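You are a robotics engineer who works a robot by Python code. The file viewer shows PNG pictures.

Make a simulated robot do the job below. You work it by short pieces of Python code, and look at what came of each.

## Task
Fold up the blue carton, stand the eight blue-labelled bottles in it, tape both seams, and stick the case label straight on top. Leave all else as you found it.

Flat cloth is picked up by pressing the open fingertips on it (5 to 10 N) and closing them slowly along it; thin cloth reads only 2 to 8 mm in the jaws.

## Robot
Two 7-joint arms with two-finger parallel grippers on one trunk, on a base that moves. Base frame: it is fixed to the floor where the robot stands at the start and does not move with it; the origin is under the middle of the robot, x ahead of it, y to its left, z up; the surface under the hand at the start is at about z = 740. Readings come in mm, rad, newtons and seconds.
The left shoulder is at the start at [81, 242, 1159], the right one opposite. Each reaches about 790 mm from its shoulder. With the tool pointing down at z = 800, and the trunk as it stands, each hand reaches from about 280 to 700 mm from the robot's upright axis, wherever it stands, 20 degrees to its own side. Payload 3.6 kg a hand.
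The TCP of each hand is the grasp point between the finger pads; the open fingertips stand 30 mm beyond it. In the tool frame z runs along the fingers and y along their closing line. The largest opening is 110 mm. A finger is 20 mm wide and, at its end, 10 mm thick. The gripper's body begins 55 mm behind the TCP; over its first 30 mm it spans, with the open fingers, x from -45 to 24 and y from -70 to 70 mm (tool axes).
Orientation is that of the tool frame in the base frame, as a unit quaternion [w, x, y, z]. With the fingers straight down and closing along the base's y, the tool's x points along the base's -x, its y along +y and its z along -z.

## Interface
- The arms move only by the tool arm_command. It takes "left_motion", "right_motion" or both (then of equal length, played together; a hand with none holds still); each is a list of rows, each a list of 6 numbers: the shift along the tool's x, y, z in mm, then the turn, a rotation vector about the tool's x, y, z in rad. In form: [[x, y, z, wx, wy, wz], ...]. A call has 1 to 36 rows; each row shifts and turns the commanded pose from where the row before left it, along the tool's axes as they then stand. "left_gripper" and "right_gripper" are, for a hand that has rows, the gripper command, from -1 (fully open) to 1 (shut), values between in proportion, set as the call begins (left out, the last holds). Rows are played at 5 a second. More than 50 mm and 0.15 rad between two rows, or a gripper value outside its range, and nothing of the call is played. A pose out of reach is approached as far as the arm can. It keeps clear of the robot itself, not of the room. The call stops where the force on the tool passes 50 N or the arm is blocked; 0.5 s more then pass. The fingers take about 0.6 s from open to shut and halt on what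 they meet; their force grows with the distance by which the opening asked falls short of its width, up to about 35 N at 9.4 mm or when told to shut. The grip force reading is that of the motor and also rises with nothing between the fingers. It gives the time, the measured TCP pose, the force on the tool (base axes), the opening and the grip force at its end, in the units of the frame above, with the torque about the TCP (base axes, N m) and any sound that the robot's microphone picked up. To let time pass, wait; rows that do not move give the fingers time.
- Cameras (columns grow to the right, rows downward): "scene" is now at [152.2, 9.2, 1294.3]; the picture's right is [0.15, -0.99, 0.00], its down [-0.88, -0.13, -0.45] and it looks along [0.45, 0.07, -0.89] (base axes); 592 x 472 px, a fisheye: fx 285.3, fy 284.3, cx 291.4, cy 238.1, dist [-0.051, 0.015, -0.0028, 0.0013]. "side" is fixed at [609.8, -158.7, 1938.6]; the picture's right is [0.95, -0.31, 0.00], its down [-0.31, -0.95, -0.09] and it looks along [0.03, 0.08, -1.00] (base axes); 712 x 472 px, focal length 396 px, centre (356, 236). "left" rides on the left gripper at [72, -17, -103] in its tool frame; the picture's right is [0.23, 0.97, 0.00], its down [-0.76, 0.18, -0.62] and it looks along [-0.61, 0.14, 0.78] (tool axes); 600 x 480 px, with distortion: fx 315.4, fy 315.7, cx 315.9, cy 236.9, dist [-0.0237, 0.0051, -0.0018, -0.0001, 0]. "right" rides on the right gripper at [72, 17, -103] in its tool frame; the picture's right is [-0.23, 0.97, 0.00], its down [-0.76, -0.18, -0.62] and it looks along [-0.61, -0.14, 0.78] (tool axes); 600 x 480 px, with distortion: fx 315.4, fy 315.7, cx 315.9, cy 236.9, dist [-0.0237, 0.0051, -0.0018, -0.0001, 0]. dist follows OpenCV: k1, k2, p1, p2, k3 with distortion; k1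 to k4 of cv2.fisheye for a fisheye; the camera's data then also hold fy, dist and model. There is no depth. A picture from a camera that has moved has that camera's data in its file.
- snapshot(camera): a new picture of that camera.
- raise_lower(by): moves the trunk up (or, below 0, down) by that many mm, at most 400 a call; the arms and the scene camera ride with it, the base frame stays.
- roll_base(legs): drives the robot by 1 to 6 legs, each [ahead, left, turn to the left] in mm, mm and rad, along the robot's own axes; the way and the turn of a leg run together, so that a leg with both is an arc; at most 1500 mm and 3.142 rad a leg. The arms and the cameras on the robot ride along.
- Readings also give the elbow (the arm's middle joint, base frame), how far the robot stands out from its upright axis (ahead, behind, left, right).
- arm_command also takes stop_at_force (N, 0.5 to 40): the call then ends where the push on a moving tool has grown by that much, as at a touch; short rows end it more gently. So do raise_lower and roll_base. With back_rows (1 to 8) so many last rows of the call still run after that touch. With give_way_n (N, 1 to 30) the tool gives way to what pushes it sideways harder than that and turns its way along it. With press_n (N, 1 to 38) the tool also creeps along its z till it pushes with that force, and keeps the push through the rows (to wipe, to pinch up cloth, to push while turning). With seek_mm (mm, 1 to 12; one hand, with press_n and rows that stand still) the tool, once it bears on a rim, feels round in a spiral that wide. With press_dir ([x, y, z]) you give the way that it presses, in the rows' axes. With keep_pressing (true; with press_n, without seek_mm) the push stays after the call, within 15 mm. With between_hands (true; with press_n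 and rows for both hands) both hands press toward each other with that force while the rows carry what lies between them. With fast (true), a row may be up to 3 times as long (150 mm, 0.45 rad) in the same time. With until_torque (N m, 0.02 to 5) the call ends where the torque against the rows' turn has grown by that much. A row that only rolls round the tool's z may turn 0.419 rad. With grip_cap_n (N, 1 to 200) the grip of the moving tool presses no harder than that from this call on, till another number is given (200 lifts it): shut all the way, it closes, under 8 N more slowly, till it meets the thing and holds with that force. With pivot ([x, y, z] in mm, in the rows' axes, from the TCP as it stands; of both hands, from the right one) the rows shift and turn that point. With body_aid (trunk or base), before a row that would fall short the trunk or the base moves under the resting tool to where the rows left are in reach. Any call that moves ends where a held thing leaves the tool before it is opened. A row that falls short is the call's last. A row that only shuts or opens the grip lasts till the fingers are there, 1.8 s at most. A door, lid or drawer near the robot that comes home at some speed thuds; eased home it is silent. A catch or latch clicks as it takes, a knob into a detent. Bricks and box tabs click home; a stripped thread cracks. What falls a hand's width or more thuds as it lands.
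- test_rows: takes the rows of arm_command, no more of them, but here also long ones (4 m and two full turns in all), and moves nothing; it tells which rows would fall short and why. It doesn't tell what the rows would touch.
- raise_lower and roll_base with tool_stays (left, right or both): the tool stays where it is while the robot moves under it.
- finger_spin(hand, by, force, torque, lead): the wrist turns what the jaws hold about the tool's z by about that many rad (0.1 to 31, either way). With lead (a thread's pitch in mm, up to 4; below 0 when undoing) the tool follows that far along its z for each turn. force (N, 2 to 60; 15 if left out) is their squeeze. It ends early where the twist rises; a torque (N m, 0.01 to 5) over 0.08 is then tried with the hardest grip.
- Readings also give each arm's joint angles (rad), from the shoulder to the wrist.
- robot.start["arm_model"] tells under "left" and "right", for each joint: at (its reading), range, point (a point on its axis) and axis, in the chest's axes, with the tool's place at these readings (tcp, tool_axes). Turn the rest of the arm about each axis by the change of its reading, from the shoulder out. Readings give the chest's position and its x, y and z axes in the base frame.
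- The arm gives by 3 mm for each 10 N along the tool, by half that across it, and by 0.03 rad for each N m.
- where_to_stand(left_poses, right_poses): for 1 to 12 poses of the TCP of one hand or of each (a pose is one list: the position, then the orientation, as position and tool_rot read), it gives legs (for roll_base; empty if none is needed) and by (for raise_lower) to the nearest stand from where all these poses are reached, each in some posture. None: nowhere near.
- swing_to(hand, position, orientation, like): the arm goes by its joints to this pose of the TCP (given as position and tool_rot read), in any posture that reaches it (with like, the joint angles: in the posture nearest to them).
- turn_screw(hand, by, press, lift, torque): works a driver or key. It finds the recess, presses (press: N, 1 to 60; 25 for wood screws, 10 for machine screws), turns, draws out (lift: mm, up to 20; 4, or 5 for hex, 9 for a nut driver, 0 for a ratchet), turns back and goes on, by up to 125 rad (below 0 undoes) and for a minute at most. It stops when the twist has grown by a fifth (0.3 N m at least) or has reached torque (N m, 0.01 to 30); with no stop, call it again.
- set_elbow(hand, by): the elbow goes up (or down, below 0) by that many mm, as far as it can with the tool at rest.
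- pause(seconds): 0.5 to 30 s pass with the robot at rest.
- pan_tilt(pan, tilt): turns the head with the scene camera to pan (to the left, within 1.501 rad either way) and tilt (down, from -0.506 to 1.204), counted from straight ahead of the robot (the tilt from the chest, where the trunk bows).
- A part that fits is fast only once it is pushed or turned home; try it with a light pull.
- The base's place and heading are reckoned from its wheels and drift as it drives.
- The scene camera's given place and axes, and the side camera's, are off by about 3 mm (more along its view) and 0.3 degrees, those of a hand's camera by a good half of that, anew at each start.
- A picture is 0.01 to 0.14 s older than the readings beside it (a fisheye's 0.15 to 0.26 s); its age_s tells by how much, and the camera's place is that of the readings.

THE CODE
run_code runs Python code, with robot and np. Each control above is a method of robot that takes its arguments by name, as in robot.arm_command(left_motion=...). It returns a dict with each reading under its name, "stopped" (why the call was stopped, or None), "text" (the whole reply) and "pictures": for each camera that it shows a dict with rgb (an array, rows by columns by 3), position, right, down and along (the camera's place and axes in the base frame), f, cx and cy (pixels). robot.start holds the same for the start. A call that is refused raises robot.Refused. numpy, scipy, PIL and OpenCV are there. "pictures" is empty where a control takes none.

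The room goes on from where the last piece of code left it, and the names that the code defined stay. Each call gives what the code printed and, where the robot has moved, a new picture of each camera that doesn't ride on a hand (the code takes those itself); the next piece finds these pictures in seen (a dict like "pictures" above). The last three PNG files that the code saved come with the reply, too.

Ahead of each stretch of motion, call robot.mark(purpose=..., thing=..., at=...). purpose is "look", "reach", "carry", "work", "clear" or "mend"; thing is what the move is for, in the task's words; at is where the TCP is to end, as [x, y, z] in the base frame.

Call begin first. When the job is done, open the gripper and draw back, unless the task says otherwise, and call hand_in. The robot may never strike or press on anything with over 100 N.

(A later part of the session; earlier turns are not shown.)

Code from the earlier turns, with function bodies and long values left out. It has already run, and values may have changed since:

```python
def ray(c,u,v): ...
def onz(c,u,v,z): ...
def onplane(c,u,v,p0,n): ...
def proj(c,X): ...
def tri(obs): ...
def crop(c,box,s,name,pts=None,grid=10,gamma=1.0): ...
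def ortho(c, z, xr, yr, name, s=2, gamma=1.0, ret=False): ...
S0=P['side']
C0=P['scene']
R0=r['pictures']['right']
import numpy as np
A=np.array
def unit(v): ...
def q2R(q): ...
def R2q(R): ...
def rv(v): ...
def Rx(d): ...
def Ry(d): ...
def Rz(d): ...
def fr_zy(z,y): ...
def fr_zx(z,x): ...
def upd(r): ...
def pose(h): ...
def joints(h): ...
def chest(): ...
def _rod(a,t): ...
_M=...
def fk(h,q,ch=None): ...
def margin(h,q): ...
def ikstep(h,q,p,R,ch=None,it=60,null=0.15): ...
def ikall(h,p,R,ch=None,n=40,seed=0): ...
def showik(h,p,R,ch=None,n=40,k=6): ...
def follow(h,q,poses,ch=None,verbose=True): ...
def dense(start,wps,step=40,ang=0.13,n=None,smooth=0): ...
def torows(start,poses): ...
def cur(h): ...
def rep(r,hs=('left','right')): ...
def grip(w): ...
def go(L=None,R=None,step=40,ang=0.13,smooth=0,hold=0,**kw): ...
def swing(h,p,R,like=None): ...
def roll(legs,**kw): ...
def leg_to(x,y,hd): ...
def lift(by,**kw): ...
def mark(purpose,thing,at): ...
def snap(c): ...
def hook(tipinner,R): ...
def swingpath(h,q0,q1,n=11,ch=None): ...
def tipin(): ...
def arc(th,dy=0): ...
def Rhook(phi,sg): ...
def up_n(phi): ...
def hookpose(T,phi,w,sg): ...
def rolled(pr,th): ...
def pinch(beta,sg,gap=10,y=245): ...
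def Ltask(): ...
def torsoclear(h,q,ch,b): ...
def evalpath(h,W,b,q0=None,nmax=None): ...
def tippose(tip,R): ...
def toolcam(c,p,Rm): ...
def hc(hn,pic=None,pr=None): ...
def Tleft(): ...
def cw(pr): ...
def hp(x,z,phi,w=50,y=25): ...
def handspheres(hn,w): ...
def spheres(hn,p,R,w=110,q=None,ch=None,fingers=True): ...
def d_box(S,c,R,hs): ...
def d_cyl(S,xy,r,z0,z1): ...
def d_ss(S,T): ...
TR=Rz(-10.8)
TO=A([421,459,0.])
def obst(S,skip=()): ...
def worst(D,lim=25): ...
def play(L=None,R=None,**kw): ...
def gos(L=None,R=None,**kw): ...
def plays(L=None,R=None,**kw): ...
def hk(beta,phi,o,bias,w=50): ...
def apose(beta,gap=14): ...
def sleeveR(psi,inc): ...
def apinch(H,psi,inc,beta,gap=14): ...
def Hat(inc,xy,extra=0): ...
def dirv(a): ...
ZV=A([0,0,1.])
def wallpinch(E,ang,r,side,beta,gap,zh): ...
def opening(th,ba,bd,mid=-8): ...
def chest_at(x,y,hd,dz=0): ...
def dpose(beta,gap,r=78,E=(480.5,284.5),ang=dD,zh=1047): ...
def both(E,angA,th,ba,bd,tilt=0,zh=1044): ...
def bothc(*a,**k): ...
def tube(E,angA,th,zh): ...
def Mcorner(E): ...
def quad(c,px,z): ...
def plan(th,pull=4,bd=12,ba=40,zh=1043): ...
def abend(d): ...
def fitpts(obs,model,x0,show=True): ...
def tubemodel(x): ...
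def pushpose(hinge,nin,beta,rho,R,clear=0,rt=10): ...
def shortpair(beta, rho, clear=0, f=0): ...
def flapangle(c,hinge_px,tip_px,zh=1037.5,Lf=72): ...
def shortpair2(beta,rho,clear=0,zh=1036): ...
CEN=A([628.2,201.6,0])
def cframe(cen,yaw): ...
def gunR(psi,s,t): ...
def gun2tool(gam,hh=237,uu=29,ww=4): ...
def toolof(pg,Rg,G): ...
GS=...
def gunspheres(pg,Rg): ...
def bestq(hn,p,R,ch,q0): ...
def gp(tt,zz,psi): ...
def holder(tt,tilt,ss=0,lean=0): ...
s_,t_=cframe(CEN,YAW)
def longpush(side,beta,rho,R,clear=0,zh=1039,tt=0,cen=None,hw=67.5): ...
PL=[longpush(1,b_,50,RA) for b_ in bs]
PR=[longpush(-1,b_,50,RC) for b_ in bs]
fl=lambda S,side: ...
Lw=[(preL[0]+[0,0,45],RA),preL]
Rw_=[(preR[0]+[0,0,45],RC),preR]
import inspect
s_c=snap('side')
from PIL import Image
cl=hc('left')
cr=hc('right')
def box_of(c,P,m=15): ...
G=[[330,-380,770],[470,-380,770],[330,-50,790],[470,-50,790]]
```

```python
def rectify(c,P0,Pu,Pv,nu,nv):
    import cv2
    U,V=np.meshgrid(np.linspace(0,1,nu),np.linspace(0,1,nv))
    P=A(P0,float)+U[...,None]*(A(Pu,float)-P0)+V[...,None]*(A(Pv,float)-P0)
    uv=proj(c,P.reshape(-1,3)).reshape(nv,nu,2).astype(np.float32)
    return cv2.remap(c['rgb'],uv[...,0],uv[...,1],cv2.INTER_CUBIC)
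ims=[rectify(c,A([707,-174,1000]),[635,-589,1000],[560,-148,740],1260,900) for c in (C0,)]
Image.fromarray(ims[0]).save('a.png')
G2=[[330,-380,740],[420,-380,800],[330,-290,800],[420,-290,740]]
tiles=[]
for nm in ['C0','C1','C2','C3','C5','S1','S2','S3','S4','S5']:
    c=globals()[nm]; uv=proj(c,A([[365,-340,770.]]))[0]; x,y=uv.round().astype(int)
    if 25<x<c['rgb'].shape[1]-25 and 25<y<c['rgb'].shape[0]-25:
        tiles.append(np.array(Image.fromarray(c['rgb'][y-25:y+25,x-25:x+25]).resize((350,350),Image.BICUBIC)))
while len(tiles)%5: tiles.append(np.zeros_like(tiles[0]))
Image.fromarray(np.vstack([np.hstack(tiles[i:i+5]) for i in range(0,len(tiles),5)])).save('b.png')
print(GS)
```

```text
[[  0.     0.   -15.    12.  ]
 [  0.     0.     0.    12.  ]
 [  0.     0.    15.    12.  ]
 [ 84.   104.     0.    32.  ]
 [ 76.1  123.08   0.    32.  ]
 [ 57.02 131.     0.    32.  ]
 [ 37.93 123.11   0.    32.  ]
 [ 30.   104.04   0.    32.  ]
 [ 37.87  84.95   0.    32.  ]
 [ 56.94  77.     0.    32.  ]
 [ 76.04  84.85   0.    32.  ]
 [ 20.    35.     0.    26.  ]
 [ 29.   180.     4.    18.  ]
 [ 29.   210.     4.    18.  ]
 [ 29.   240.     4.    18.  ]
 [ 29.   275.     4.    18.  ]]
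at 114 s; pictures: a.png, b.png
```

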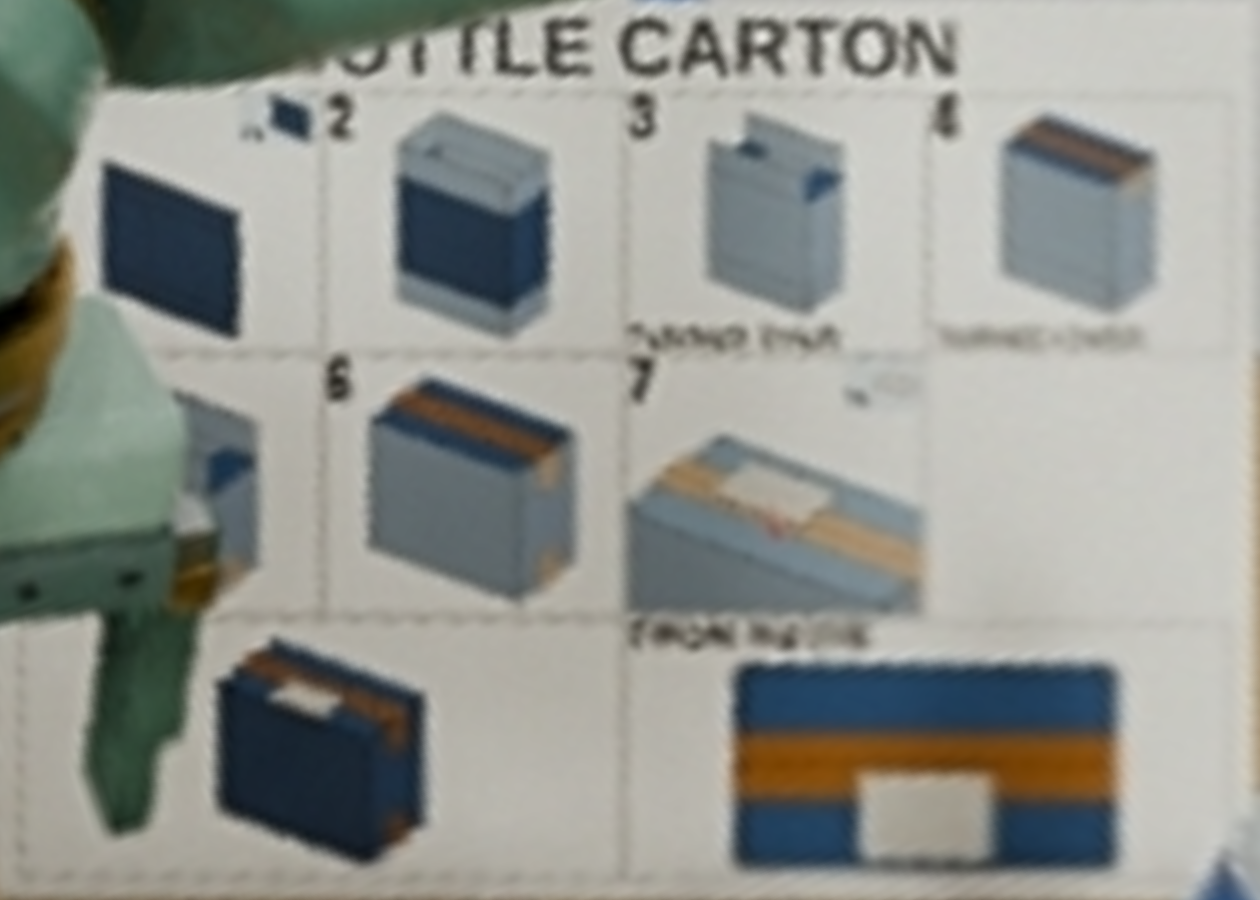

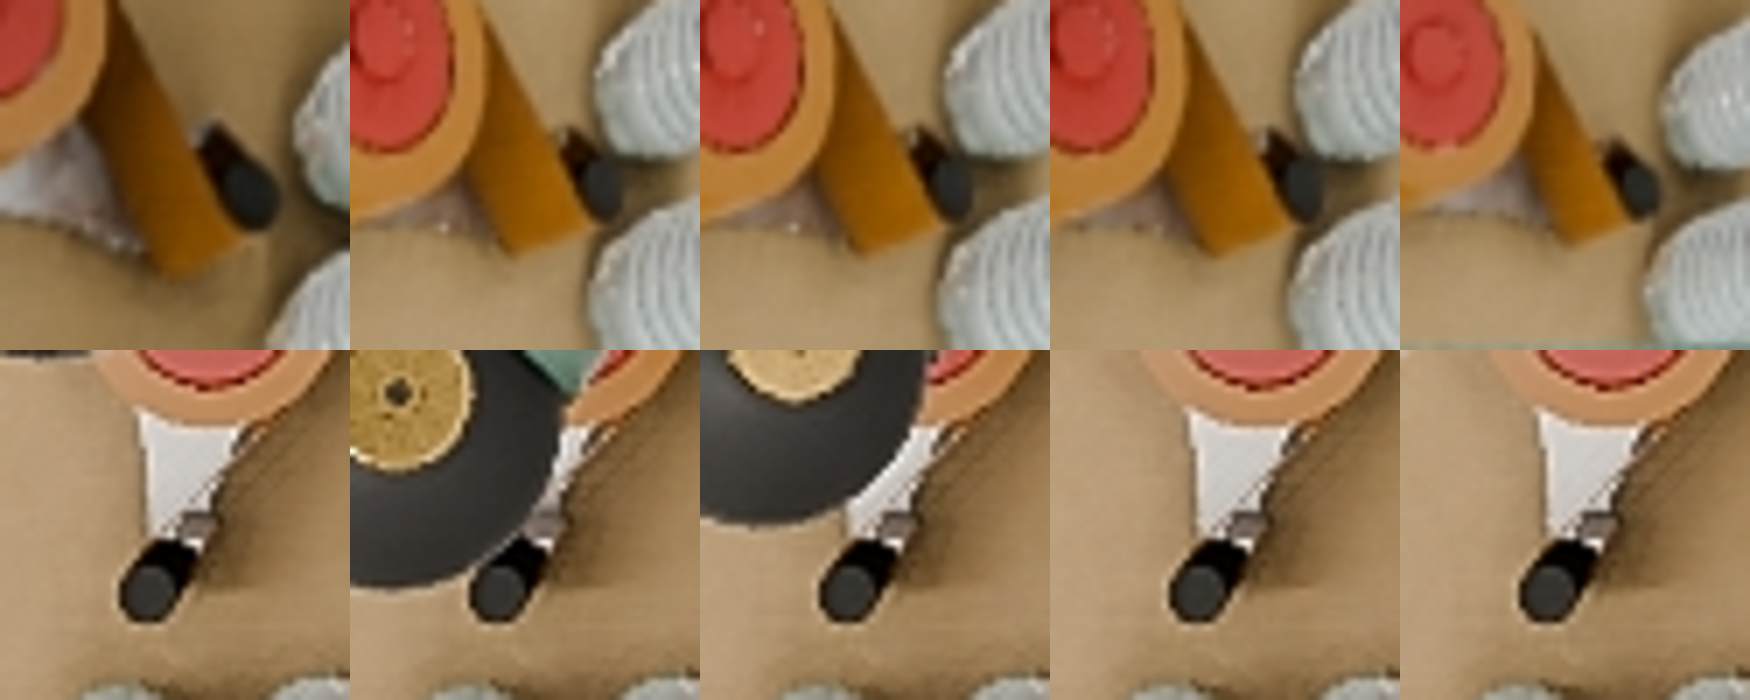

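```python
for hn in('left','right'):
    P,RR,pts,axs=fk(hn,joints(hn)); print(hn,P,pts.round(),_M[hn]['rg'].T)
    print([round(np.linalg.norm(pts[i+1]-pts[i])) for i in range(6)],np.linalg.norm(P-pts[5]),np.linalg.norm(P-pts[6]))
c=snap('scene')
Image.fromarray(c['rgb'][60:330,0:300]).resize((1200,1080),Image.BICUBIC).save('a.png')
print(onz(s_c,155,24,0), onz(c,22,235,0))
Image.fromarray(C0['rgb']).resize((1184,944),Image.BICUBIC).save('b.png')
Image.fromarray(S0['rgb']).resize((1424,944),Image.BICUBIC).save('c.png')
```

```text
left [ 654.15  226.62 1071.73] [[ 174.  360. 1311.]
 [ 178.  428. 1311.]
 [ 246.  461. 1255.]
 [ 421.  520. 1135.]
 [ 504.  472. 1149.]
 [ 638.  347. 1218.]
 [ 643.  312. 1175.]] [[-1.15 -0.4  -2.57  0.03 -2.86 -2.86 -3.  ]
 [ 2.97  2.57  2.57  2.51  2.86  2.86  3.  ]]
[68, 94, 220, 97, 196, 55] 190.0398454372694 135.01207804248818
right [ 599.98  181.67 1070.34] [[ 150.   14. 1311.]
 [ 146.  -54. 1311.]
 [ 227.  -95. 1288.]
 [ 430. -162. 1234.]
 [ 505. -102. 1223.]
 [ 615.   60. 1215.]
 [ 611.   95. 1173.]] [[-1.15 -0.4  -2.57  0.03 -2.86 -2.86 -3.  ]
 [ 2.97  2.57  2.57  2.51  2.86  2.86  3.  ]]
[68, 94, 220, 97, 196, 55] 190.00370183631432 135.09213800253244
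[  14.15 1367.73    0.  ] [ 790.09 2681.62    0.  ]
at 114 s; pictures: a.png, b.png, c.png
```

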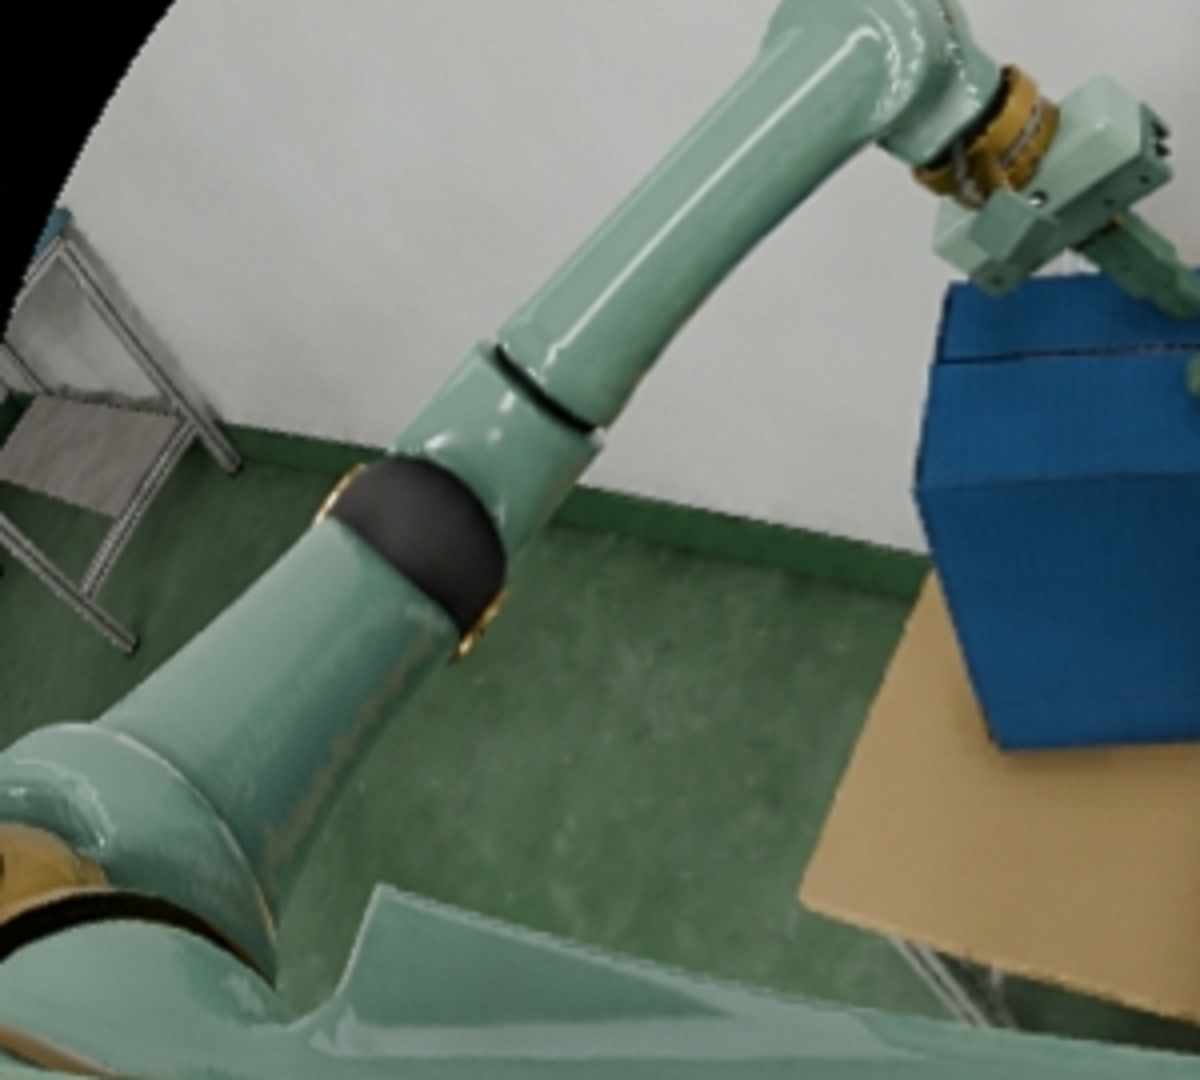

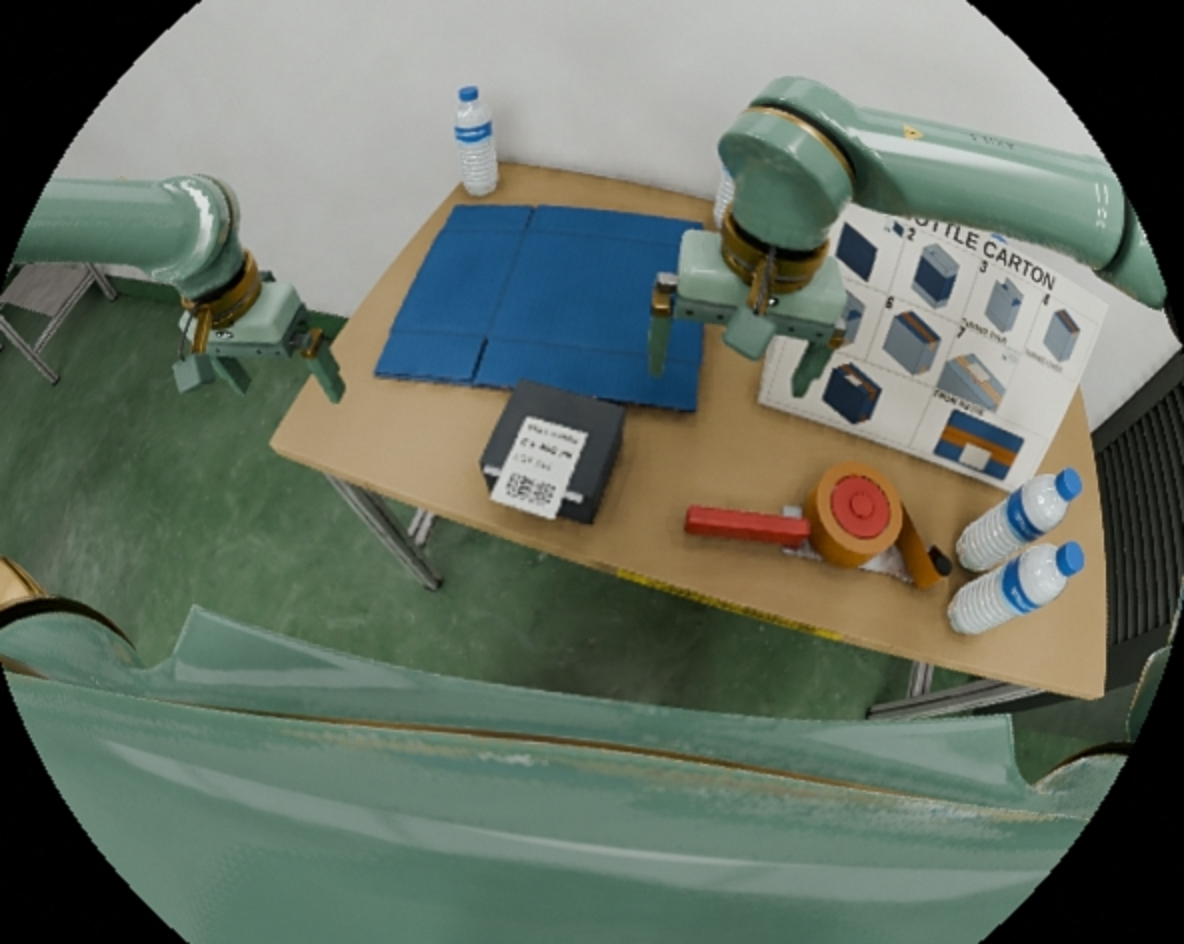

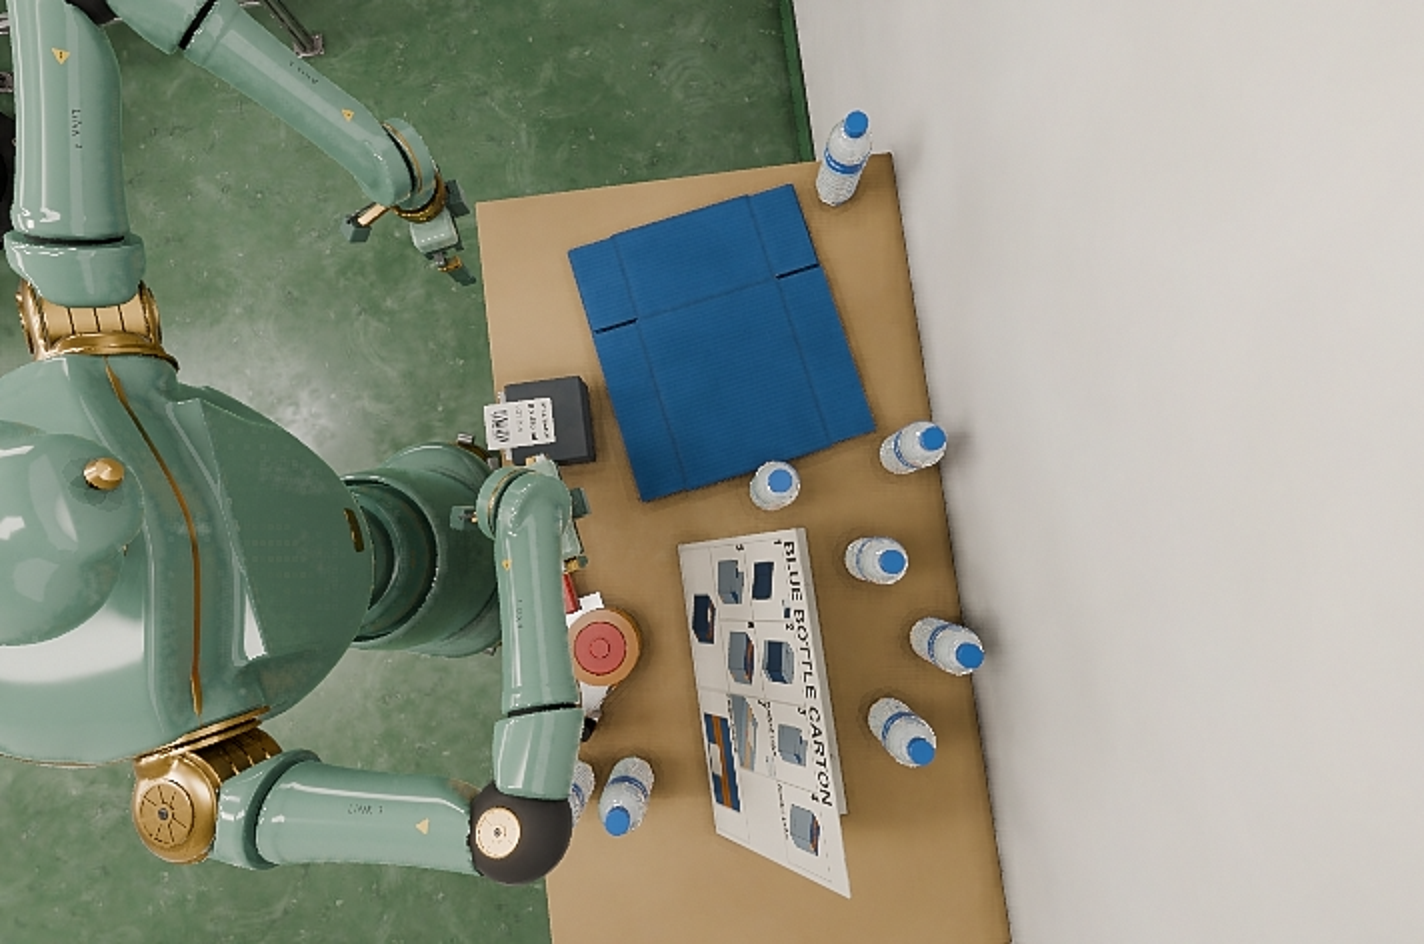

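```python
top=1043.
def gpose(tt,z,psi,cen=None,s=None,t=None):
    cen=CEN if cen is None else cen; s=s_ if s is None else s; t=t_ if t is None else t
    return cen+tt*t+[0,0,z],gunR(psi,s,t)
KG=[(-158,top-45,92),(-148,top,92),(-137,top+11,88),(0,top+11,88),(137,top+11,88),(145,top+8,50),(148,top,12),(148,top-55,10),(165,top-65,45)]
def tabdist(x,y):
    l=(A([x,y,0])-TO)@TR; dx=max(-l[0],l[0]-656,0); dy=max(l[1],-1200-l[1],0); return np.hypot(dx,dy),660-l[0]
def torso_s(S,ch):
    l=(S[:,:3]-ch[0])@ch[1]; z=l[:,2]
    a=np.interp(z,[-450,-300,-150,0,100,300],[150,160,190,170,130,130]); bb=np.interp(z,[-450,-300,-150,0,100,300],[140,150,190,200,120,110])
    return ((np.hypot(l[:,0]/a,l[:,1]/bb)-1)*np.minimum(a,bb)-S[:,3]).min()
res=[]
for gam in(45,60,75,90):
    G=gun2tool(gam,205)
    W=[toolof(*gpose(*k),G) for k in KG]
    WR=A([p-190*R[:,2] for p,R in W])
    for hd in np.radians(np.arange(-90,1,10)):
      for x in range(0,800,40):
        for y in range(300,1000,40):
          td,wd=tabdist(x,y)
          if td<240 or wd<480: continue
          for dz in(0,100,200):
            ch=chest_at(x,y,hd,dz); sh=ch[0]+ch[1]@A([20,-242,0]); d=np.linalg.norm(WR-sh,axis=1)
            if d.max()>585 or d.min()<260: continue
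            tc=min(torso_s(spheres('right',p,R,20),ch) for p,R in W[4:])
            if tc<30: continue
            res.append((gam,x,y,hd,dz,d.max(),d.min(),tc))
print(len(res))
for gam in(45,60,75,90):
    rr=[r_ for r_ in res if r_[0]==gam]; print(gam,len(rr))
    for hd in sorted(set(round(np.degrees(r_[3])) for r_ in rr)):
        q=[r_ for r_ in rr if round(np.degrees(r_[3]))==hd]; b=min(q,key=lambda r_:r_[5]); print('  ',hd,len(q),A(b).round(1))
```

```text
803
45 131
   -40 2 [ 45.  160.  500.   -0.7   0.  562.8 473.8  34.6]
   -30 6 [ 45.  120.  500.   -0.5   0.  555.7 473.1  61.8]
   -20 20 [ 45.  120.  500.   -0.3   0.  531.6 436.7  60.3]
   -10 39 [ 45.  120.  500.   -0.2   0.  503.7 400.6  48.5]
   0 64 [ 45.  120.  500.    0.    0.  472.4 366.   42.7]
60 178
   -60 1 [ 60.  160.  420.   -1.    0.  578.5 499.7  51.9]
   -50 2 [ 60.  160.  420.   -0.9   0.  571.9 472.3  41.9]
   -40 3 [ 60.  120.  460.   -0.7   0.  557.7 469.1  45.1]
   -30 12 [ 60.  120.  540.   -0.5 100.  538.6 409.5  34.2]
   -20 31 [ 60.  120.  540.   -0.3 100.  500.1 368.9  36.9]
   -10 56 [ 60.  120.  540.   -0.2 100.  468.4 327.7  37.3]
   0 73 [ 60.  120.  540.    0.  100.  440.1 287.4  37.9]
75 219
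   -60 1 [ 75.  120.  420.   -1.    0.  576.7 503.1  33. ]
   -50 1 [ 75.  120.  420.   -0.9   0.  559.1 474.2  31.8]
   -40 9 [ 75.  120.  420.   -0.7   0.  544.6 442.4  31.5]
   -30 22 [ 75.   80.  500.   -0.5   0.  520.5 428.2  35.6]
   -20 44 [ 75.   80.  500.   -0.3   0.  482.4 388.5  37.4]
   -10 64 [ 75.   80.  500.   -0.2   0.  449.4 348.4  41.4]
   0 78 [ 75.   80.  500.    0.    0.  424.  309.5  44.4]
90 275
   -70 1 [ 90.  120.  380.   -1.2   0.  584.8 514.9  32. ]
   -50 4 [ 90.   80.  420.   -0.9   0.  560.6 492.9  34.9]
   -40 12 [ 90.   80.  460.   -0.7   0.  527.3 451.5  34.7]
   -30 34 [ 90.   80.  460.   -0.5   0.  492.5 413.3  34.4]
   -20 57 [ 90.   80.  460.   -0.3   0.  464.1 373.2  36. ]
   -10 79 [ 90.   80.  500.   -0.2   0.  431.1 324.1  34.8]
   0 88 [ 90.   80.  460.    0.    0.  398.4 290.3  40.4]
at 114 s; pictures: none, as the robot has not moved
```

```python
def lowhold(tt,ss,phi,dl,zt=None,cen=None,s=None,t=None,cam=-1):
    cen=CEN if cen is None else cen; s=s_ if s is None else s; t=t_ if t is None else t; zt=top if zt is None else zt
    f=np.radians(phi); d=np.radians(dl); hz=np.cos(f)*s+np.sin(f)*t
    z=np.cos(d)*hz-np.sin(d)*ZV; x=cam*(np.sin(d)*hz+np.cos(d)*ZV); R=fr_zx(z,x)
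    edge=cen+tt*t+ss*s+[0,0,zt]          # lower edge of the fingertips
    return edge-30*z+cam*9*x,R
def pairclear(pl,Rl,ql,pg,Rg,pr,Rr,qr,wr,ch):
    SL=spheres('left',pl,Rl,20,ql,ch); SR=spheres('right',pr,Rr,wr,qr,ch); SG=gunspheres(pg,Rg)
    return d_ss(SL,SR),d_ss(SG,SR)
gam=50; G=gun2tool(gam,205)
for b in [(126,191,-0.067,150),(126,191,-0.067,240),(110,250,0,150),(100,280,0,200),(130,200,0.15,150)]:
    ch=chest_at(*b); print('base',b)
    W=[toolof(*gpose(*k),G) for k in KG]
    sols=ikall('left',*W[0],ch,24)
    for q0 in sols[:4]:
        e,m,tc,Q=evalpath('left',W,b,q0); print('  L',q0,'err %.0f'%e,m,'torso %.0f'%tc)
    for hp in [(100,0,40,35),(60,-52,20,30)]:
        print('  R',hp); showik('right',*lowhold(*hp),ch,20,3)
```

```text
base (126, 191, -0.067, 150)
  R (100, 0, 40, 35)
   right [ 0.83  0.12 -1.12  1.74  0.74 -1.22  0.78] marg 0.53 elbow [ 380.  -78. 1097.]
   right [ 0.32 -0.38 -0.49  1.74  2.84  1.49  2.34] marg 0.02 elbow [ 261.   72. 1043.]
  R (60, -52, 20, 30)
   right [ 0.5   0.1  -1.06  2.03  0.28 -1.53  1.1 ] marg 0.50 elbow [ 299.  -66. 1034.]
   right [ 1.04  0.25 -1.56  2.03  2.68  1.59 -2.34] marg 0.18 elbow [ 407. -116. 1140.]
   right [ 0.03 -0.32 -0.65  2.03  2.48  1.33  2.72] marg 0.08 elbow [ 175.   64. 1020.]
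base (126, 191, -0.067, 240)
  R (100, 0, 40, 35)
   right [ 0.64  0.08 -1.09  1.48  0.6  -0.91  0.53] marg 0.48 elbow [ 330.  -62. 1159.]
  R (60, -52, 20, 30)
   right [ 0.32  0.1  -1.02  1.77  0.05 -1.12  0.97] marg 0.50 elbow [ 244.  -64. 1110.]
   right [ 0.84  0.24 -1.6   1.77  2.62  1.28 -2.17] marg 0.25 elbow [ 359. -111. 1194.]
   right [-0.09 -0.33 -0.52  1.77  2.68  0.93  2.75] marg 0.07 elbow [ 139.   65. 1111.]
base (110, 250, 0, 150)
  R (100, 0, 40, 35)
   right [ 1.18  0.47 -1.48  1.87  0.75 -0.96  1.09] marg 0.87 elbow [ 417. -104. 1186.]
   right [ 0.67  0.26 -0.86  1.87  0.83 -1.28  0.59] marg 0.66 elbow [ 344.  -47. 1070.]
   right [ 0.29 -0.38 -0.24  1.87  2.84  1.63  2.08] marg 0.02 elbow [ 245.  134. 1038.]
  R (60, -52, 20, 30)
   right [ 0.35  0.22 -0.81  2.16  0.35 -1.47  0.92] marg 0.63 elbow [ 262.  -37. 1021.]
   right [ 0.02 -0.24 -0.45  2.16  2.62  1.4   2.59] marg 0.16 elbow [ 168.   98. 1011.]
   right [ 1.12  0.51 -1.61  2.16  2.74  1.49 -2.21] marg 0.12 elbow [ 403. -116. 1171.]
base (100, 280, 0, 200)
  R (100, 0, 40, 35)
   right [ 0.93  0.49 -1.31  1.75  0.73 -0.83  0.8 ] marg 0.90 elbow [ 363.  -82. 1189.]
   right [ 0.52  0.26 -0.75  1.75  0.83 -1.12  0.32] marg 0.66 elbow [ 296.  -21. 1102.]
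  R (60, -52, 20, 30)
   right [ 0.61  0.53 -1.17  2.05  0.28 -1.22  1.3 ] marg 0.94 elbow [ 296.  -94. 1132.]
   right [ 0.21  0.26 -0.69  2.05  0.31 -1.2   0.72] marg 0.66 elbow [ 210.  -20. 1065.]
   right [ 1.09  0.59 -1.72  2.05  2.72  1.26 -2.02] marg 0.14 elbow [ 371. -107. 1225.]
base (130, 200, 0.15, 150)
  R (100, 0, 40, 35)
   right [ 0.59  0.27 -0.84  1.98  0.69 -1.4   0.78] marg 0.67 elbow [ 387.  -65. 1056.]
   right [ 0.23 -0.29 -0.33  1.98  2.77  1.59  2.31] marg 0.10 elbow [ 269.   80. 1024.]
  R (60, -52, 20, 30)
   right [ 0.26  0.17 -0.82  2.22  0.2  -1.59  1.03] marg 0.57 elbow [ 295.  -50. 1011.]
   right [ 1.03  0.48 -1.56  2.22  2.54  1.78 -2.3 ] marg 0.33 elbow [ 463. -110. 1147.]
   right [-0.07 -0.26 -0.51  2.22  2.42  1.37  2.73] marg 0.15 elbow [ 182.   60. 1012.]
at 114 s; pictures: none, as the robot has not moved
```

```python
print(W[0][0],W[0][1],W[-1][0])
for gam in (35,50,65):
  G=gun2tool(gam,205); W=[toolof(*gpose(*k),G) for k in KG]
  for b in [(126,191,-0.067,150),(126,100,-0.067,150),(126,100,-0.3,150),(126,191,-0.4,150),(120,50,0,200),(140,150,-0.25,220)]:
    ch=chest_at(*b)
    sols=ikall('left',*W[0],ch,12)
    print(gam,b,len(sols))
    for q0 in sols[:2]:
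        e,m,tc,Q=evalpath('left',W,b,q0); print('    L',q0,'err %.0f'%e,m,'torso %.0f'%tc)
```

```text
[ 645.53    8.2  1201.86] [[-0.64 -0.11  0.76]
 [-0.04  0.99  0.11]
 [-0.77  0.03 -0.64]] [ 592.46  488.86 1143.46]
35 (126, 191, -0.067, 150) 0
35 (126, 100, -0.067, 150) 2
    L [ 2.08 -0.12 -1.98  1.39 -2.11  1.54 -1.92] err 54 [0.02 0.15 0.02 0.31 0.62 1.3  0.02] torso 178
    L [ 1.07 -0.38 -0.68  1.39  1.84  2.74  2.8 ] err 184 [0.87 0.02 0.05 0.25 1.64 0.02 0.87] torso 55
35 (126, 100, -0.3, 150) 1
    L [ 2.14  0.16 -2.05  1.66 -2.16  1.61 -1.76] err 0 [0.19 0.02 0.36 0.13 0.45 0.97 0.02] torso 204
35 (126, 191, -0.4, 150) 1
    L [ 2.09  0.01 -2.05  1.41 -2.13  1.67 -1.81] err 36 [0.44 0.02 0.33 0.02 0.47 0.96 0.02] torso 193
35 (120, 50, 0, 200) 2
    L [ 1.95 -0.07 -2.03  1.43 -2.19  1.42 -1.87] err 0 [0.83 0.43 0.51 0.43 0.57 1.2  0.02] torso 202
    L [ 0.86 -0.38 -0.6   1.43  1.96  2.42  2.9 ] err 53 [1.13 0.02 0.1  0.43 1.06 0.02 0.35] torso 36
35 (140, 150, -0.25, 220) 1
    L [ 1.9  -0.08 -2.07  1.39 -2.21  1.54 -1.73] err 21 [0.2  0.02 0.05 0.09 0.38 1.25 0.02] torso 166
50 (126, 191, -0.067, 150) 0
50 (126, 100, -0.067, 150) 1
    L [ 2.14 -0.17 -2.08  1.53 -2.33  1.53 -1.65] err 42 [0.02 0.03 0.02 0.14 0.29 1.33 0.02] torso 158
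50 (126, 100, -0.3, 150) 3
    L [ 2.21  0.06 -2.18  1.78 -2.36  1.62 -1.51] err 36 [0.32 0.02 0.35 0.02 0.13 0.99 0.02] torso 163
    L [ 0.76 -0.32 -0.53  1.78  1.46  2.54  2.7 ] err 27 [0.57 0.02 0.25 0.02 1.5  0.02 0.58] torso 32
50 (126, 191, -0.4, 150) 2
    L [ 2.14 -0.07 -2.16  1.51 -2.31  1.68 -1.6 ] err 70 [0.42 0.02 0.25 0.02 0.08 0.96 0.02] torso 150
    L [ 0.91 -0.34 -0.59  1.51  1.5   2.56  2.92] err 49 [0.51 0.02 0.29 0.02 1.35 0.02 0.37] torso 30
50 (120, 50, 0, 200) 2
    L [ 2.01 -0.13 -2.16  1.57 -2.44  1.42 -1.56] err 119 [0.02 0.04 0.02 0.27 0.18 1.44 0.02] torso 159
    L [ 0.96 -0.14 -0.97  1.57  0.73 -2.27  1.83] err 0 [0.79 0.31 1.63 0.27 0.5  0.33 1.06] torso 105
50 (140, 150, -0.25, 220) 2
    L [ 1.95 -0.17 -2.2   1.48 -2.42  1.58 -1.5 ] err 21 [0.66 0.33 0.18 0.02 0.02 1.22 0.15] torso 108
    L [ 0.79 -0.26 -0.8   1.48  0.42 -2.32  1.83] err 18 [0.96 0.1  1.5  0.02 0.82 0.26 1.23] torso 32
65 (126, 191, -0.067, 150) 0
65 (126, 100, -0.067, 150) 2
    L [ 0.91 -0.26 -0.95  1.61  0.31 -2.23  1.72] err 0 [1.15 0.12 1.72 0.02 1.08 0.45 1.34] torso 60
    L [ 2.19 -0.27 -2.21  1.61 -2.55  1.6  -1.42] err 29 [0.35 0.24 0.02 0.02 0.02 1.28 0.02] torso 119
65 (126, 100, -0.3, 150) 2
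    L [ 2.27 -0.09 -2.33  1.84 -2.54  1.69 -1.3 ] err 62 [0.19 0.23 0.02 0.02 0.02 1.06 0.3 ] torso 110
    L [ 0.69 -0.22 -0.68  1.84  0.01 -2.23  1.47] err 55 [1.11 0.13 1.23 0.02 0.94 0.2  1.61] torso 43
65 (126, 191, -0.4, 150) 3
    L [ 2.18 -0.19 -2.3   1.57 -2.48  1.76 -1.43] err 123 [0.19 0.02 0.02 0.02 0.02 0.94 0.98] torso 101
    L [ 1.91 -0.02 -1.98  1.57  1.64 -2.18  2.84] err 137 [0.54 0.02 0.09 0.02 1.12 0.58 0.02] torso 101
65 (120, 50, 0, 200) 2
    L [ 0.88 -0.09 -1.08  1.64  0.36 -2.07  1.76] err 0 [0.97 0.27 1.66 0.17 0.74 0.7  1.38] torso 67
    L [ 2.05 -0.25 -2.3   1.64 -2.69  1.53 -1.31] err 107 [0.48 0.26 0.02 0.16 0.02 1.36 0.03] torso 111
65 (140, 150, -0.25, 220) 2
    L [ 0.74 -0.2  -0.94  1.52  0.11 -2.14  1.8 ] err 49 [0.67 0.17 1.75 0.02 0.86 0.62 1.33] torso 42
    L [ 1.96 -0.29 -2.33  1.52 -2.61  1.7  -1.34] err 94 [0.43 0.08 0.02 0.02 0.02 1.17 0.08] torso 65
at 114 s; pictures: none, as the robot has not moved
```

```python
import itertools,time
QL0=A([0.9,-0.1,-1.0,1.6,0.5,-2.2,1.8]); QR0=A([0.9,0.3,-1.2,1.8,-2.4,1.2,-2.3])
KG=[(-158,top-45,92),(-148,top,92),(-137,top+11,88),(-50,top+11,88),(40,top+11,88),(137,top+11,88),(145,top+8,50),(148,top,12),(148,top-55,10),(165,top-65,45)]
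def ev(gam,b,ht=80,phi=40,dl=32):
    ch=chest_at(*b); G=gun2tool(gam,205); GP=[gpose(*k) for k in KG]; W=[toolof(*g,G) for g in GP]
    q,e=bestq('left',*W[0],ch,QL0)
    if e>2: return None
    H1=lowhold(ht,0,phi,dl); H2=lowhold(ht-40,-55,phi,dl-5)
    q1,e1=bestq('right',*H1,ch,QR0); q2,e2=bestq('right',*H2,ch,q1)
    if max(e1,e2)>2: return None
    ml=[];cl_=[];tc=[]
    for i,(w,g) in enumerate(zip(W,GP)):
        q,ep,er=ikstep('left',q,*w,ch)
        if ep>2: return None
        ml.append(margin('left',q)); H,qr,wr=(H1,q1,30) if i<3 else (H2,q2,0)
        cl_.append(pairclear(*w,q,*g,*H,qr,wr,ch)); tc.append(torsoclear('left',q,ch,b))
    return A(ml).min(0),np.minimum(margin('right',q1),margin('right',q2)),A(cl_).min(0),min(tc),min(torsoclear('right',q1,ch,b),torsoclear('right',q2,ch,b))
t0=time.time(); RES=[]
for gam,x,y,hd,dz in itertools.product((45,60),(60,110),(0,60,120),(-0.25,-0.05,0.15),(150,230,300)):
    if tabdist(x,y)[0]<230: continue
    o=ev(gam,(x,y,hd,dz))
    if o: RES.append((min(o[0].min(),o[1].min()),gam,(x,y,hd,dz),o))
print(time.time()-t0,len(RES))
RES.sort(key=lambda r_:-r_[0])
for r_ in RES[:16]: print('%.2f'%r_[0],r_[1],r_[2],'L',r_[3][0],'R',r_[3][1],'clear',r_[3][2].round(),'torso %.0f %.0f'%r_[3][3:])
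```

```text
15.502990484237671 0
at 114 s; pictures: none, as the robot has not moved
```

```python
def ev2(gam,b,ht=80,phi=40,dl=32):
    ch=chest_at(*b); G=gun2tool(gam,205); GP=[gpose(*k) for k in KG]; W=[toolof(*g,G) for g in GP]
    q,e=bestq('left',*W[0],ch,QL0)
    H1=lowhold(ht,0,phi,dl); H2=lowhold(ht-40,-55,phi,dl-5)
    q1,e1=bestq('right',*H1,ch,QR0); q2,e2=bestq('right',*H2,ch,q1)
    print(gam,b,'R',q1,'%.0f'%e1,q2,'%.0f'%e2)
    for i,(w,g) in enumerate(zip(W,GP)):
        q,ep,er=ikstep('left',q,*w,ch)
        H,qr,wr=(H1,q1,30) if i<3 else (H2,q2,0)
        print('   ',KG[i],q,'%.0f'%ep,A(pairclear(*w,q,*g,*H,qr,wr,ch)).round(),'%.0f'%torsoclear('left',q,ch,b))
ev2(50,(120,50,0,200)); ev2(60,(110,60,-0.05,150)); ev2(60,(110,100,-0.25,150))
```

```text
50 (120, 50, 0, 200) R [ 1.55 -0.27 -2.22  1.27 -2.84  0.66 -1.44] 21 [ 1.91 -0.38 -2.55  1.72 -2.84  1.07 -0.6 ] 89
    (-158, 998.0, 92) [ 0.99 -0.11 -1.02  1.57  0.79 -2.27  1.88] 0 [-43. 116.] 91
    (-148, 1043.0, 92) [ 1.03 -0.14 -0.92  1.61  0.88 -2.43  1.89] 0 [-18. 112.] 95
    (-137, 1054.0, 88) [ 1.   -0.08 -0.85  1.73  0.94 -2.46  1.9 ] 0 [-28. 100.] 102
    (-50, 1054.0, 88) [ 0.9   0.11 -0.72  1.98  1.06 -2.55  1.86] 0 [18. 48.] 119
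    (40, 1054.0, 88) [ 0.85  0.37 -0.61  2.15  1.22 -2.49  1.8 ] 0 [76. 18.] 144
    (137, 1054.0, 88) [ 0.77  0.71 -0.47  2.24  1.29 -2.2   1.61] 0 [136.  64.] 175
    (145, 1051.0, 50) [ 0.07  0.95  0.28  2.02  1.57 -1.22  1.03] 0 [224.  91.] 261
    (148, 1043.0, 12) [ 0.04  0.65  0.48  1.39  2.27 -1.3   0.43] 0 [280.  95.] 228
    (148, 988.0, 10) [ 0.14  0.53  0.54  1.17  2.26 -1.46  0.31] 0 [275. 113.] 207
    (165, 978.0, 45) [-0.01  0.71  0.39  1.84  1.64 -1.21  0.67] 0 [226. 105.] 237
60 (110, 60, -0.05, 150) R [ 1.58 -0.19 -2.01  1.36 -2.84  0.72 -1.8 ] 7 [ 2.12 -0.38 -2.55  1.84 -2.84  1.04 -0.57] 116
    (-158, 998.0, 92) [ 0.93 -0.18 -0.88  1.67  0.48 -2.28  1.7 ] 0 [-48. 112.] 75
    (-148, 1043.0, 92) [ 0.98 -0.23 -0.79  1.7   0.53 -2.39  1.65] 0 [-30. 108.] 77
    (-137, 1054.0, 88) [ 0.95 -0.2  -0.71  1.81  0.56 -2.41  1.64] 0 [-25.  98.] 80
    (-50, 1054.0, 88) [ 0.83 -0.09 -0.55  2.06  0.63 -2.48  1.49] 0 [ 9. 48.] 88
    (40, 1054.0, 88) [ 0.75  0.02 -0.32  2.25  0.77 -2.51  1.33] 0 [44. 18.] 104
    (137, 1054.0, 88) [ 0.68  0.17 -0.03  2.35  1.01 -2.51  1.21] 0 [96. 64.] 138
    (145, 1051.0, 50) [ 0.43  0.35  0.61  2.2   1.49 -2.    1.12] 0 [201.  91.] 182
    (148, 1043.0, 12) [ 0.29  0.25  0.95  1.71  1.85 -1.71  0.85] 0 [223.  95.] 155
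    (148, 988.0, 10) [ 0.26  0.21  0.98  1.55  1.88 -1.67  0.64] 0 [223. 113.] 143
    (165, 978.0, 45) [ 0.23  0.29  0.72  2.05  1.48 -1.69  0.78] 0 [205. 105.] 159
60 (110, 100, -0.25, 150) R [ 1.44 -0.25 -1.85  1.28 -2.78  0.64 -2.16] 0 [ 1.37 -0.03 -1.83  1.69 -2.84  0.84 -2.01] 42
    (-158, 998.0, 92) [ 0.79 -0.23 -0.68  1.73  0.22 -2.3   1.56] 0 [-60. 126.] 59
    (-148, 1043.0, 92) [ 0.85 -0.29 -0.6   1.77  0.24 -2.4   1.5 ] 0 [-43. 115.] 56
    (-137, 1054.0, 88) [ 0.83 -0.28 -0.54  1.88  0.27 -2.42  1.47] 0 [-37. 100.] 57
    (-50, 1054.0, 88) [ 0.72 -0.21 -0.39  2.16  0.33 -2.48  1.29] 0 [-16.  48.] 59
    (40, 1054.0, 88) [ 0.66 -0.18 -0.15  2.38  0.45 -2.52  1.07] 0 [ 4. 18.] 65
    (137, 1054.0, 88) [ 0.69 -0.19  0.24  2.49  0.68 -2.61  0.81] 7 [-2. 64.] 78
    (145, 1051.0, 50) [ 0.59  0.12  0.99  2.4   1.76 -2.66  1.34] 0 [88. 91.] 147
    (148, 1043.0, 12) [ 0.42  0.11  1.4   1.91  1.94 -2.2   1.06] 0 [138.  95.] 129
    (148, 988.0, 10) [ 0.34  0.07  1.41  1.75  1.92 -2.05  0.81] 0 [155. 113.] 113
    (165, 978.0, 45) [ 0.26  0.11  1.09  2.24  1.58 -2.03  0.85] 0 [171. 105.] 116
at 114 s; pictures: none, as the robot has not moved
```

```python
QLH=A([1.95,-0.07,-2.03,1.43,0.95,-1.42,1.27]); QR1=A([0.6,0.2,-1.0,2.0,0.4,-1.4,1.1])
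KG=[(-158,top-45,92),(-148,top,92),(-125,top+11,88),(-50,top+11,88),(40,top+11,88),(137,top+11,88),(145,top+8,50),(148,top,12),(148,top-55,10),(165,top-65,45)]
def ev3(gam,b,ht=10,phi=25,dl=30,verbose=False,QL=QLH):
    ch=chest_at(*b); G=gun2tool(gam,205); GP=[gpose(*k) for k in KG]; W=[toolof(*g,G) for g in GP]
    q,e,_=ikstep('left',QL,*W[0],ch)
    H1=lowhold(ht,0,phi,dl); H2=lowhold(ht-25,-55,phi,dl)
    q1,e1=bestq('right',*H1,ch,QR1); q2,e2=bestq('right',*H2,ch,q1)
    if verbose: print(gam,b,'R',q1,'%.0f'%e1,q2,'%.0f'%e2)
    elif max(e,e1,e2)>2: return None
    ml=[];cl_=[];tc=[]
    for i,(w,g) in enumerate(zip(W,GP)):
        q,ep,er=ikstep('left',q,*w,ch)
        if ep>2 and not verbose: return None
        ml.append(margin('left',q)); H,qr,wr=(H1,q1,40) if i<3 else (H2,q2,0)
        cl_.append(pairclear(*w,q,*g,*H,qr,wr,ch)); tc.append(torsoclear('left',q,ch,b))
        if verbose: print('   ',KG[i],q,'%.0f'%ep,A(cl_[-1]).round(),'%.0f'%tc[-1],fk('left',q,ch)[2][3].round())
    return A(ml).min(0),np.minimum(margin('right',q1),margin('right',q2)),A(cl_).min(0),min(tc),min(torsoclear('right',q1,ch,b),torsoclear('right',q2,ch,b))
t0=time.time(); RES=[]
for gam,x,y,hd,dz in itertools.product((40,55),(70,120),(20,70,120),(-0.25,-0.05,0.15),(150,230,300)):
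    if tabdist(x,y)[0]<225: continue
    o=ev3(gam,(x,y,hd,dz))
    if o: RES.append((min(o[0].min(),o[1].min()),gam,(x,y,hd,dz),o))
print(time.time()-t0,len(RES))
RES.sort(key=lambda r_:-r_[0])
for r_ in RES[:16]: print('%.2f'%r_[0],r_[1],r_[2],'L',r_[3][0],'R',r_[3][1],'clear',r_[3][2].round(),'torso %.0f %.0f'%r_[3][3:])
if RES: ev3(RES[0][1],RES[0][2],verbose=True)
```

```text
6.435713291168213 35
0.36 55 (70, 70, -0.05, 150) L [1.21 0.41 0.64 0.36 1.48 0.89 0.78] R [1.99 0.38 1.31 0.77 2.43 1.55 1.75] clear [37. 30.] torso 170 76
0.33 55 (70, 70, -0.05, 230) L [1.5  0.39 0.91 0.41 1.76 0.94 0.85] R [1.85 0.33 1.28 1.01 2.63 1.85 1.83] clear [43. 30.] torso 146 77
0.24 55 (70, 70, -0.05, 300) L [1.47 0.36 0.89 0.47 1.97 1.03 0.87] R [1.77 0.24 1.27 0.85 2.85 2.09 1.82] clear [48. 30.] torso 131 59
0.24 55 (70, 120, -0.05, 150) L [1.24 0.24 0.91 0.38 1.47 0.85 0.76] R [1.94 0.51 1.4  0.65 2.39 1.57 1.86] clear [47. 30.] torso 149 83
0.23 55 (120, 120, -0.05, 300) L [0.98 0.23 0.89 0.3  1.87 0.76 0.36] R [1.58 0.47 1.36 0.92 2.84 2.   1.9 ] clear [45. 30.] torso 98 59
0.22 40 (120, 120, -0.05, 300) L [1.58 0.22 0.79 0.39 1.55 0.92 0.77] R [1.58 0.47 1.36 0.92 2.84 2.   1.9 ] clear [61. 30.] torso 115 59
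0.21 55 (70, 120, -0.05, 230) L [1.27 0.21 0.93 0.43 1.78 0.89 0.86] R [1.79 0.47 1.36 0.88 2.59 1.87 1.94] clear [48. 30.] torso 118 91
0.20 40 (120, 120, -0.25, 300) L [1.52 0.49 0.49 0.2  1.44 0.86 0.56] R [1.68 0.28 1.22 1.07 2.8  2.12 2.  ] clear [69. 30.] torso 151 41
0.19 55 (70, 120, -0.25, 150) L [1.04 0.52 0.47 0.19 1.33 0.76 0.55] R [1.94 0.31 1.23 0.83 2.34 1.72 1.9 ] clear [48. 30.] torso 187 76
0.19 55 (120, 120, -0.05, 150) L [0.85 0.26 0.23 0.19 1.31 0.77 0.52] R [1.82 0.53 1.41 0.49 2.44 1.43 1.82] clear [44. 30.] torso 139 43
0.17 55 (70, 120, -0.05, 300) L [1.28 0.17 0.9  0.49 2.   0.99 0.9 ] R [1.71 0.4  1.34 1.05 2.8  2.11 1.94] clear [48. 30.] torso 97 87
0.15 40 (70, 120, -0.25, 300) L [1.55 0.46 0.9  0.39 1.54 0.97 0.78] R [1.81 0.15 1.2  0.74 2.73 2.25 2.05] clear [77. 30.] torso 159 41
0.14 55 (70, 70, 0.15, 150) L [1.26 0.14 0.97 0.56 0.26 1.02 0.99] R [1.85 0.56 1.5  0.59 2.47 1.41 1.75] clear [38. 30.] torso 128 82
0.13 55 (70, 20, 0.15, 150) L [1.25 0.31 0.95 0.57 0.13 1.05 0.98] R [1.95 0.44 1.4  0.74 2.49 1.4  1.65] clear [29. 30.] torso 153 81
0.12 40 (120, 120, -0.25, 150) L [0.33 0.12 0.13 0.16 0.17 0.88 0.57] R [1.96 0.36 1.25 0.65 2.39 1.56 1.85] clear [70. 30.] torso 199 36
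0.11 55 (70, 70, 0.15, 230) L [1.52 0.11 0.93 0.62 0.35 1.11 1.06] R [1.71 0.53 1.46 0.82 2.67 1.73 1.8 ] clear [36. 30.] torso 99 91
55 (70, 70, -0.05, 150) R [ 0.97 -0.02 -1.26  1.45  0.44 -1.14  1.18] 0 [ 0.87  0.1  -1.25  1.74  0.43 -1.31  1.25] 0
    (-158, 998.0, 92) [ 1.68  0.01 -1.64  1.44  1.29 -1.91  2.22] 0 [37. 90.] 170 [ 436.  271. 1326.]
    (-148, 1043.0, 92) [ 1.75  0.04 -1.57  1.47  1.37 -1.98  2.19] 0 [63. 75.] 189 [ 435.  281. 1348.]
    (-125, 1054.0, 88) [ 1.75  0.19 -1.54  1.63  1.38 -1.97  2.23] 0 [58. 53.] 202 [ 436.  327. 1351.]
    (-50, 1054.0, 88) [ 1.75  0.43 -1.52  1.86  1.38 -1.96  2.21] 0 [48. 30.] 208 [ 424.  400. 1347.]
    (40, 1054.0, 88) [ 1.72  0.72 -1.48  2.05  1.35 -1.88  2.08] 0 [78. 39.] 214 [ 387.  482. 1336.]
    (137, 1054.0, 88) [ 1.66  1.03 -1.41  2.16  1.29 -1.7   1.83] 0 [137.  87.] 230 [ 323.  555. 1322.]
    (145, 1051.0, 50) [ 1.38  1.58 -1.33  2.04  1.33 -0.57  1.38] 0 [237. 142.] 247 [ 169.  622. 1312.]
    (148, 1043.0, 12) [ 1.41  1.53 -1.93  1.56  0.6   0.69  1.86] 0 [304. 145.] 259 [ 177.  621. 1293.]
    (148, 988.0, 10) [ 1.17  1.4  -1.88  1.39  0.71  0.9   1.67] 0 [308. 159.] 266 [ 209.  611. 1268.]
    (165, 978.0, 45) [ 0.96  1.59 -1.21  1.91  1.29 -0.14  1.16] 0 [244. 154.] 254 [ 163.  623. 1307.]
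at 114 s; pictures: none, as the robot has not moved
```

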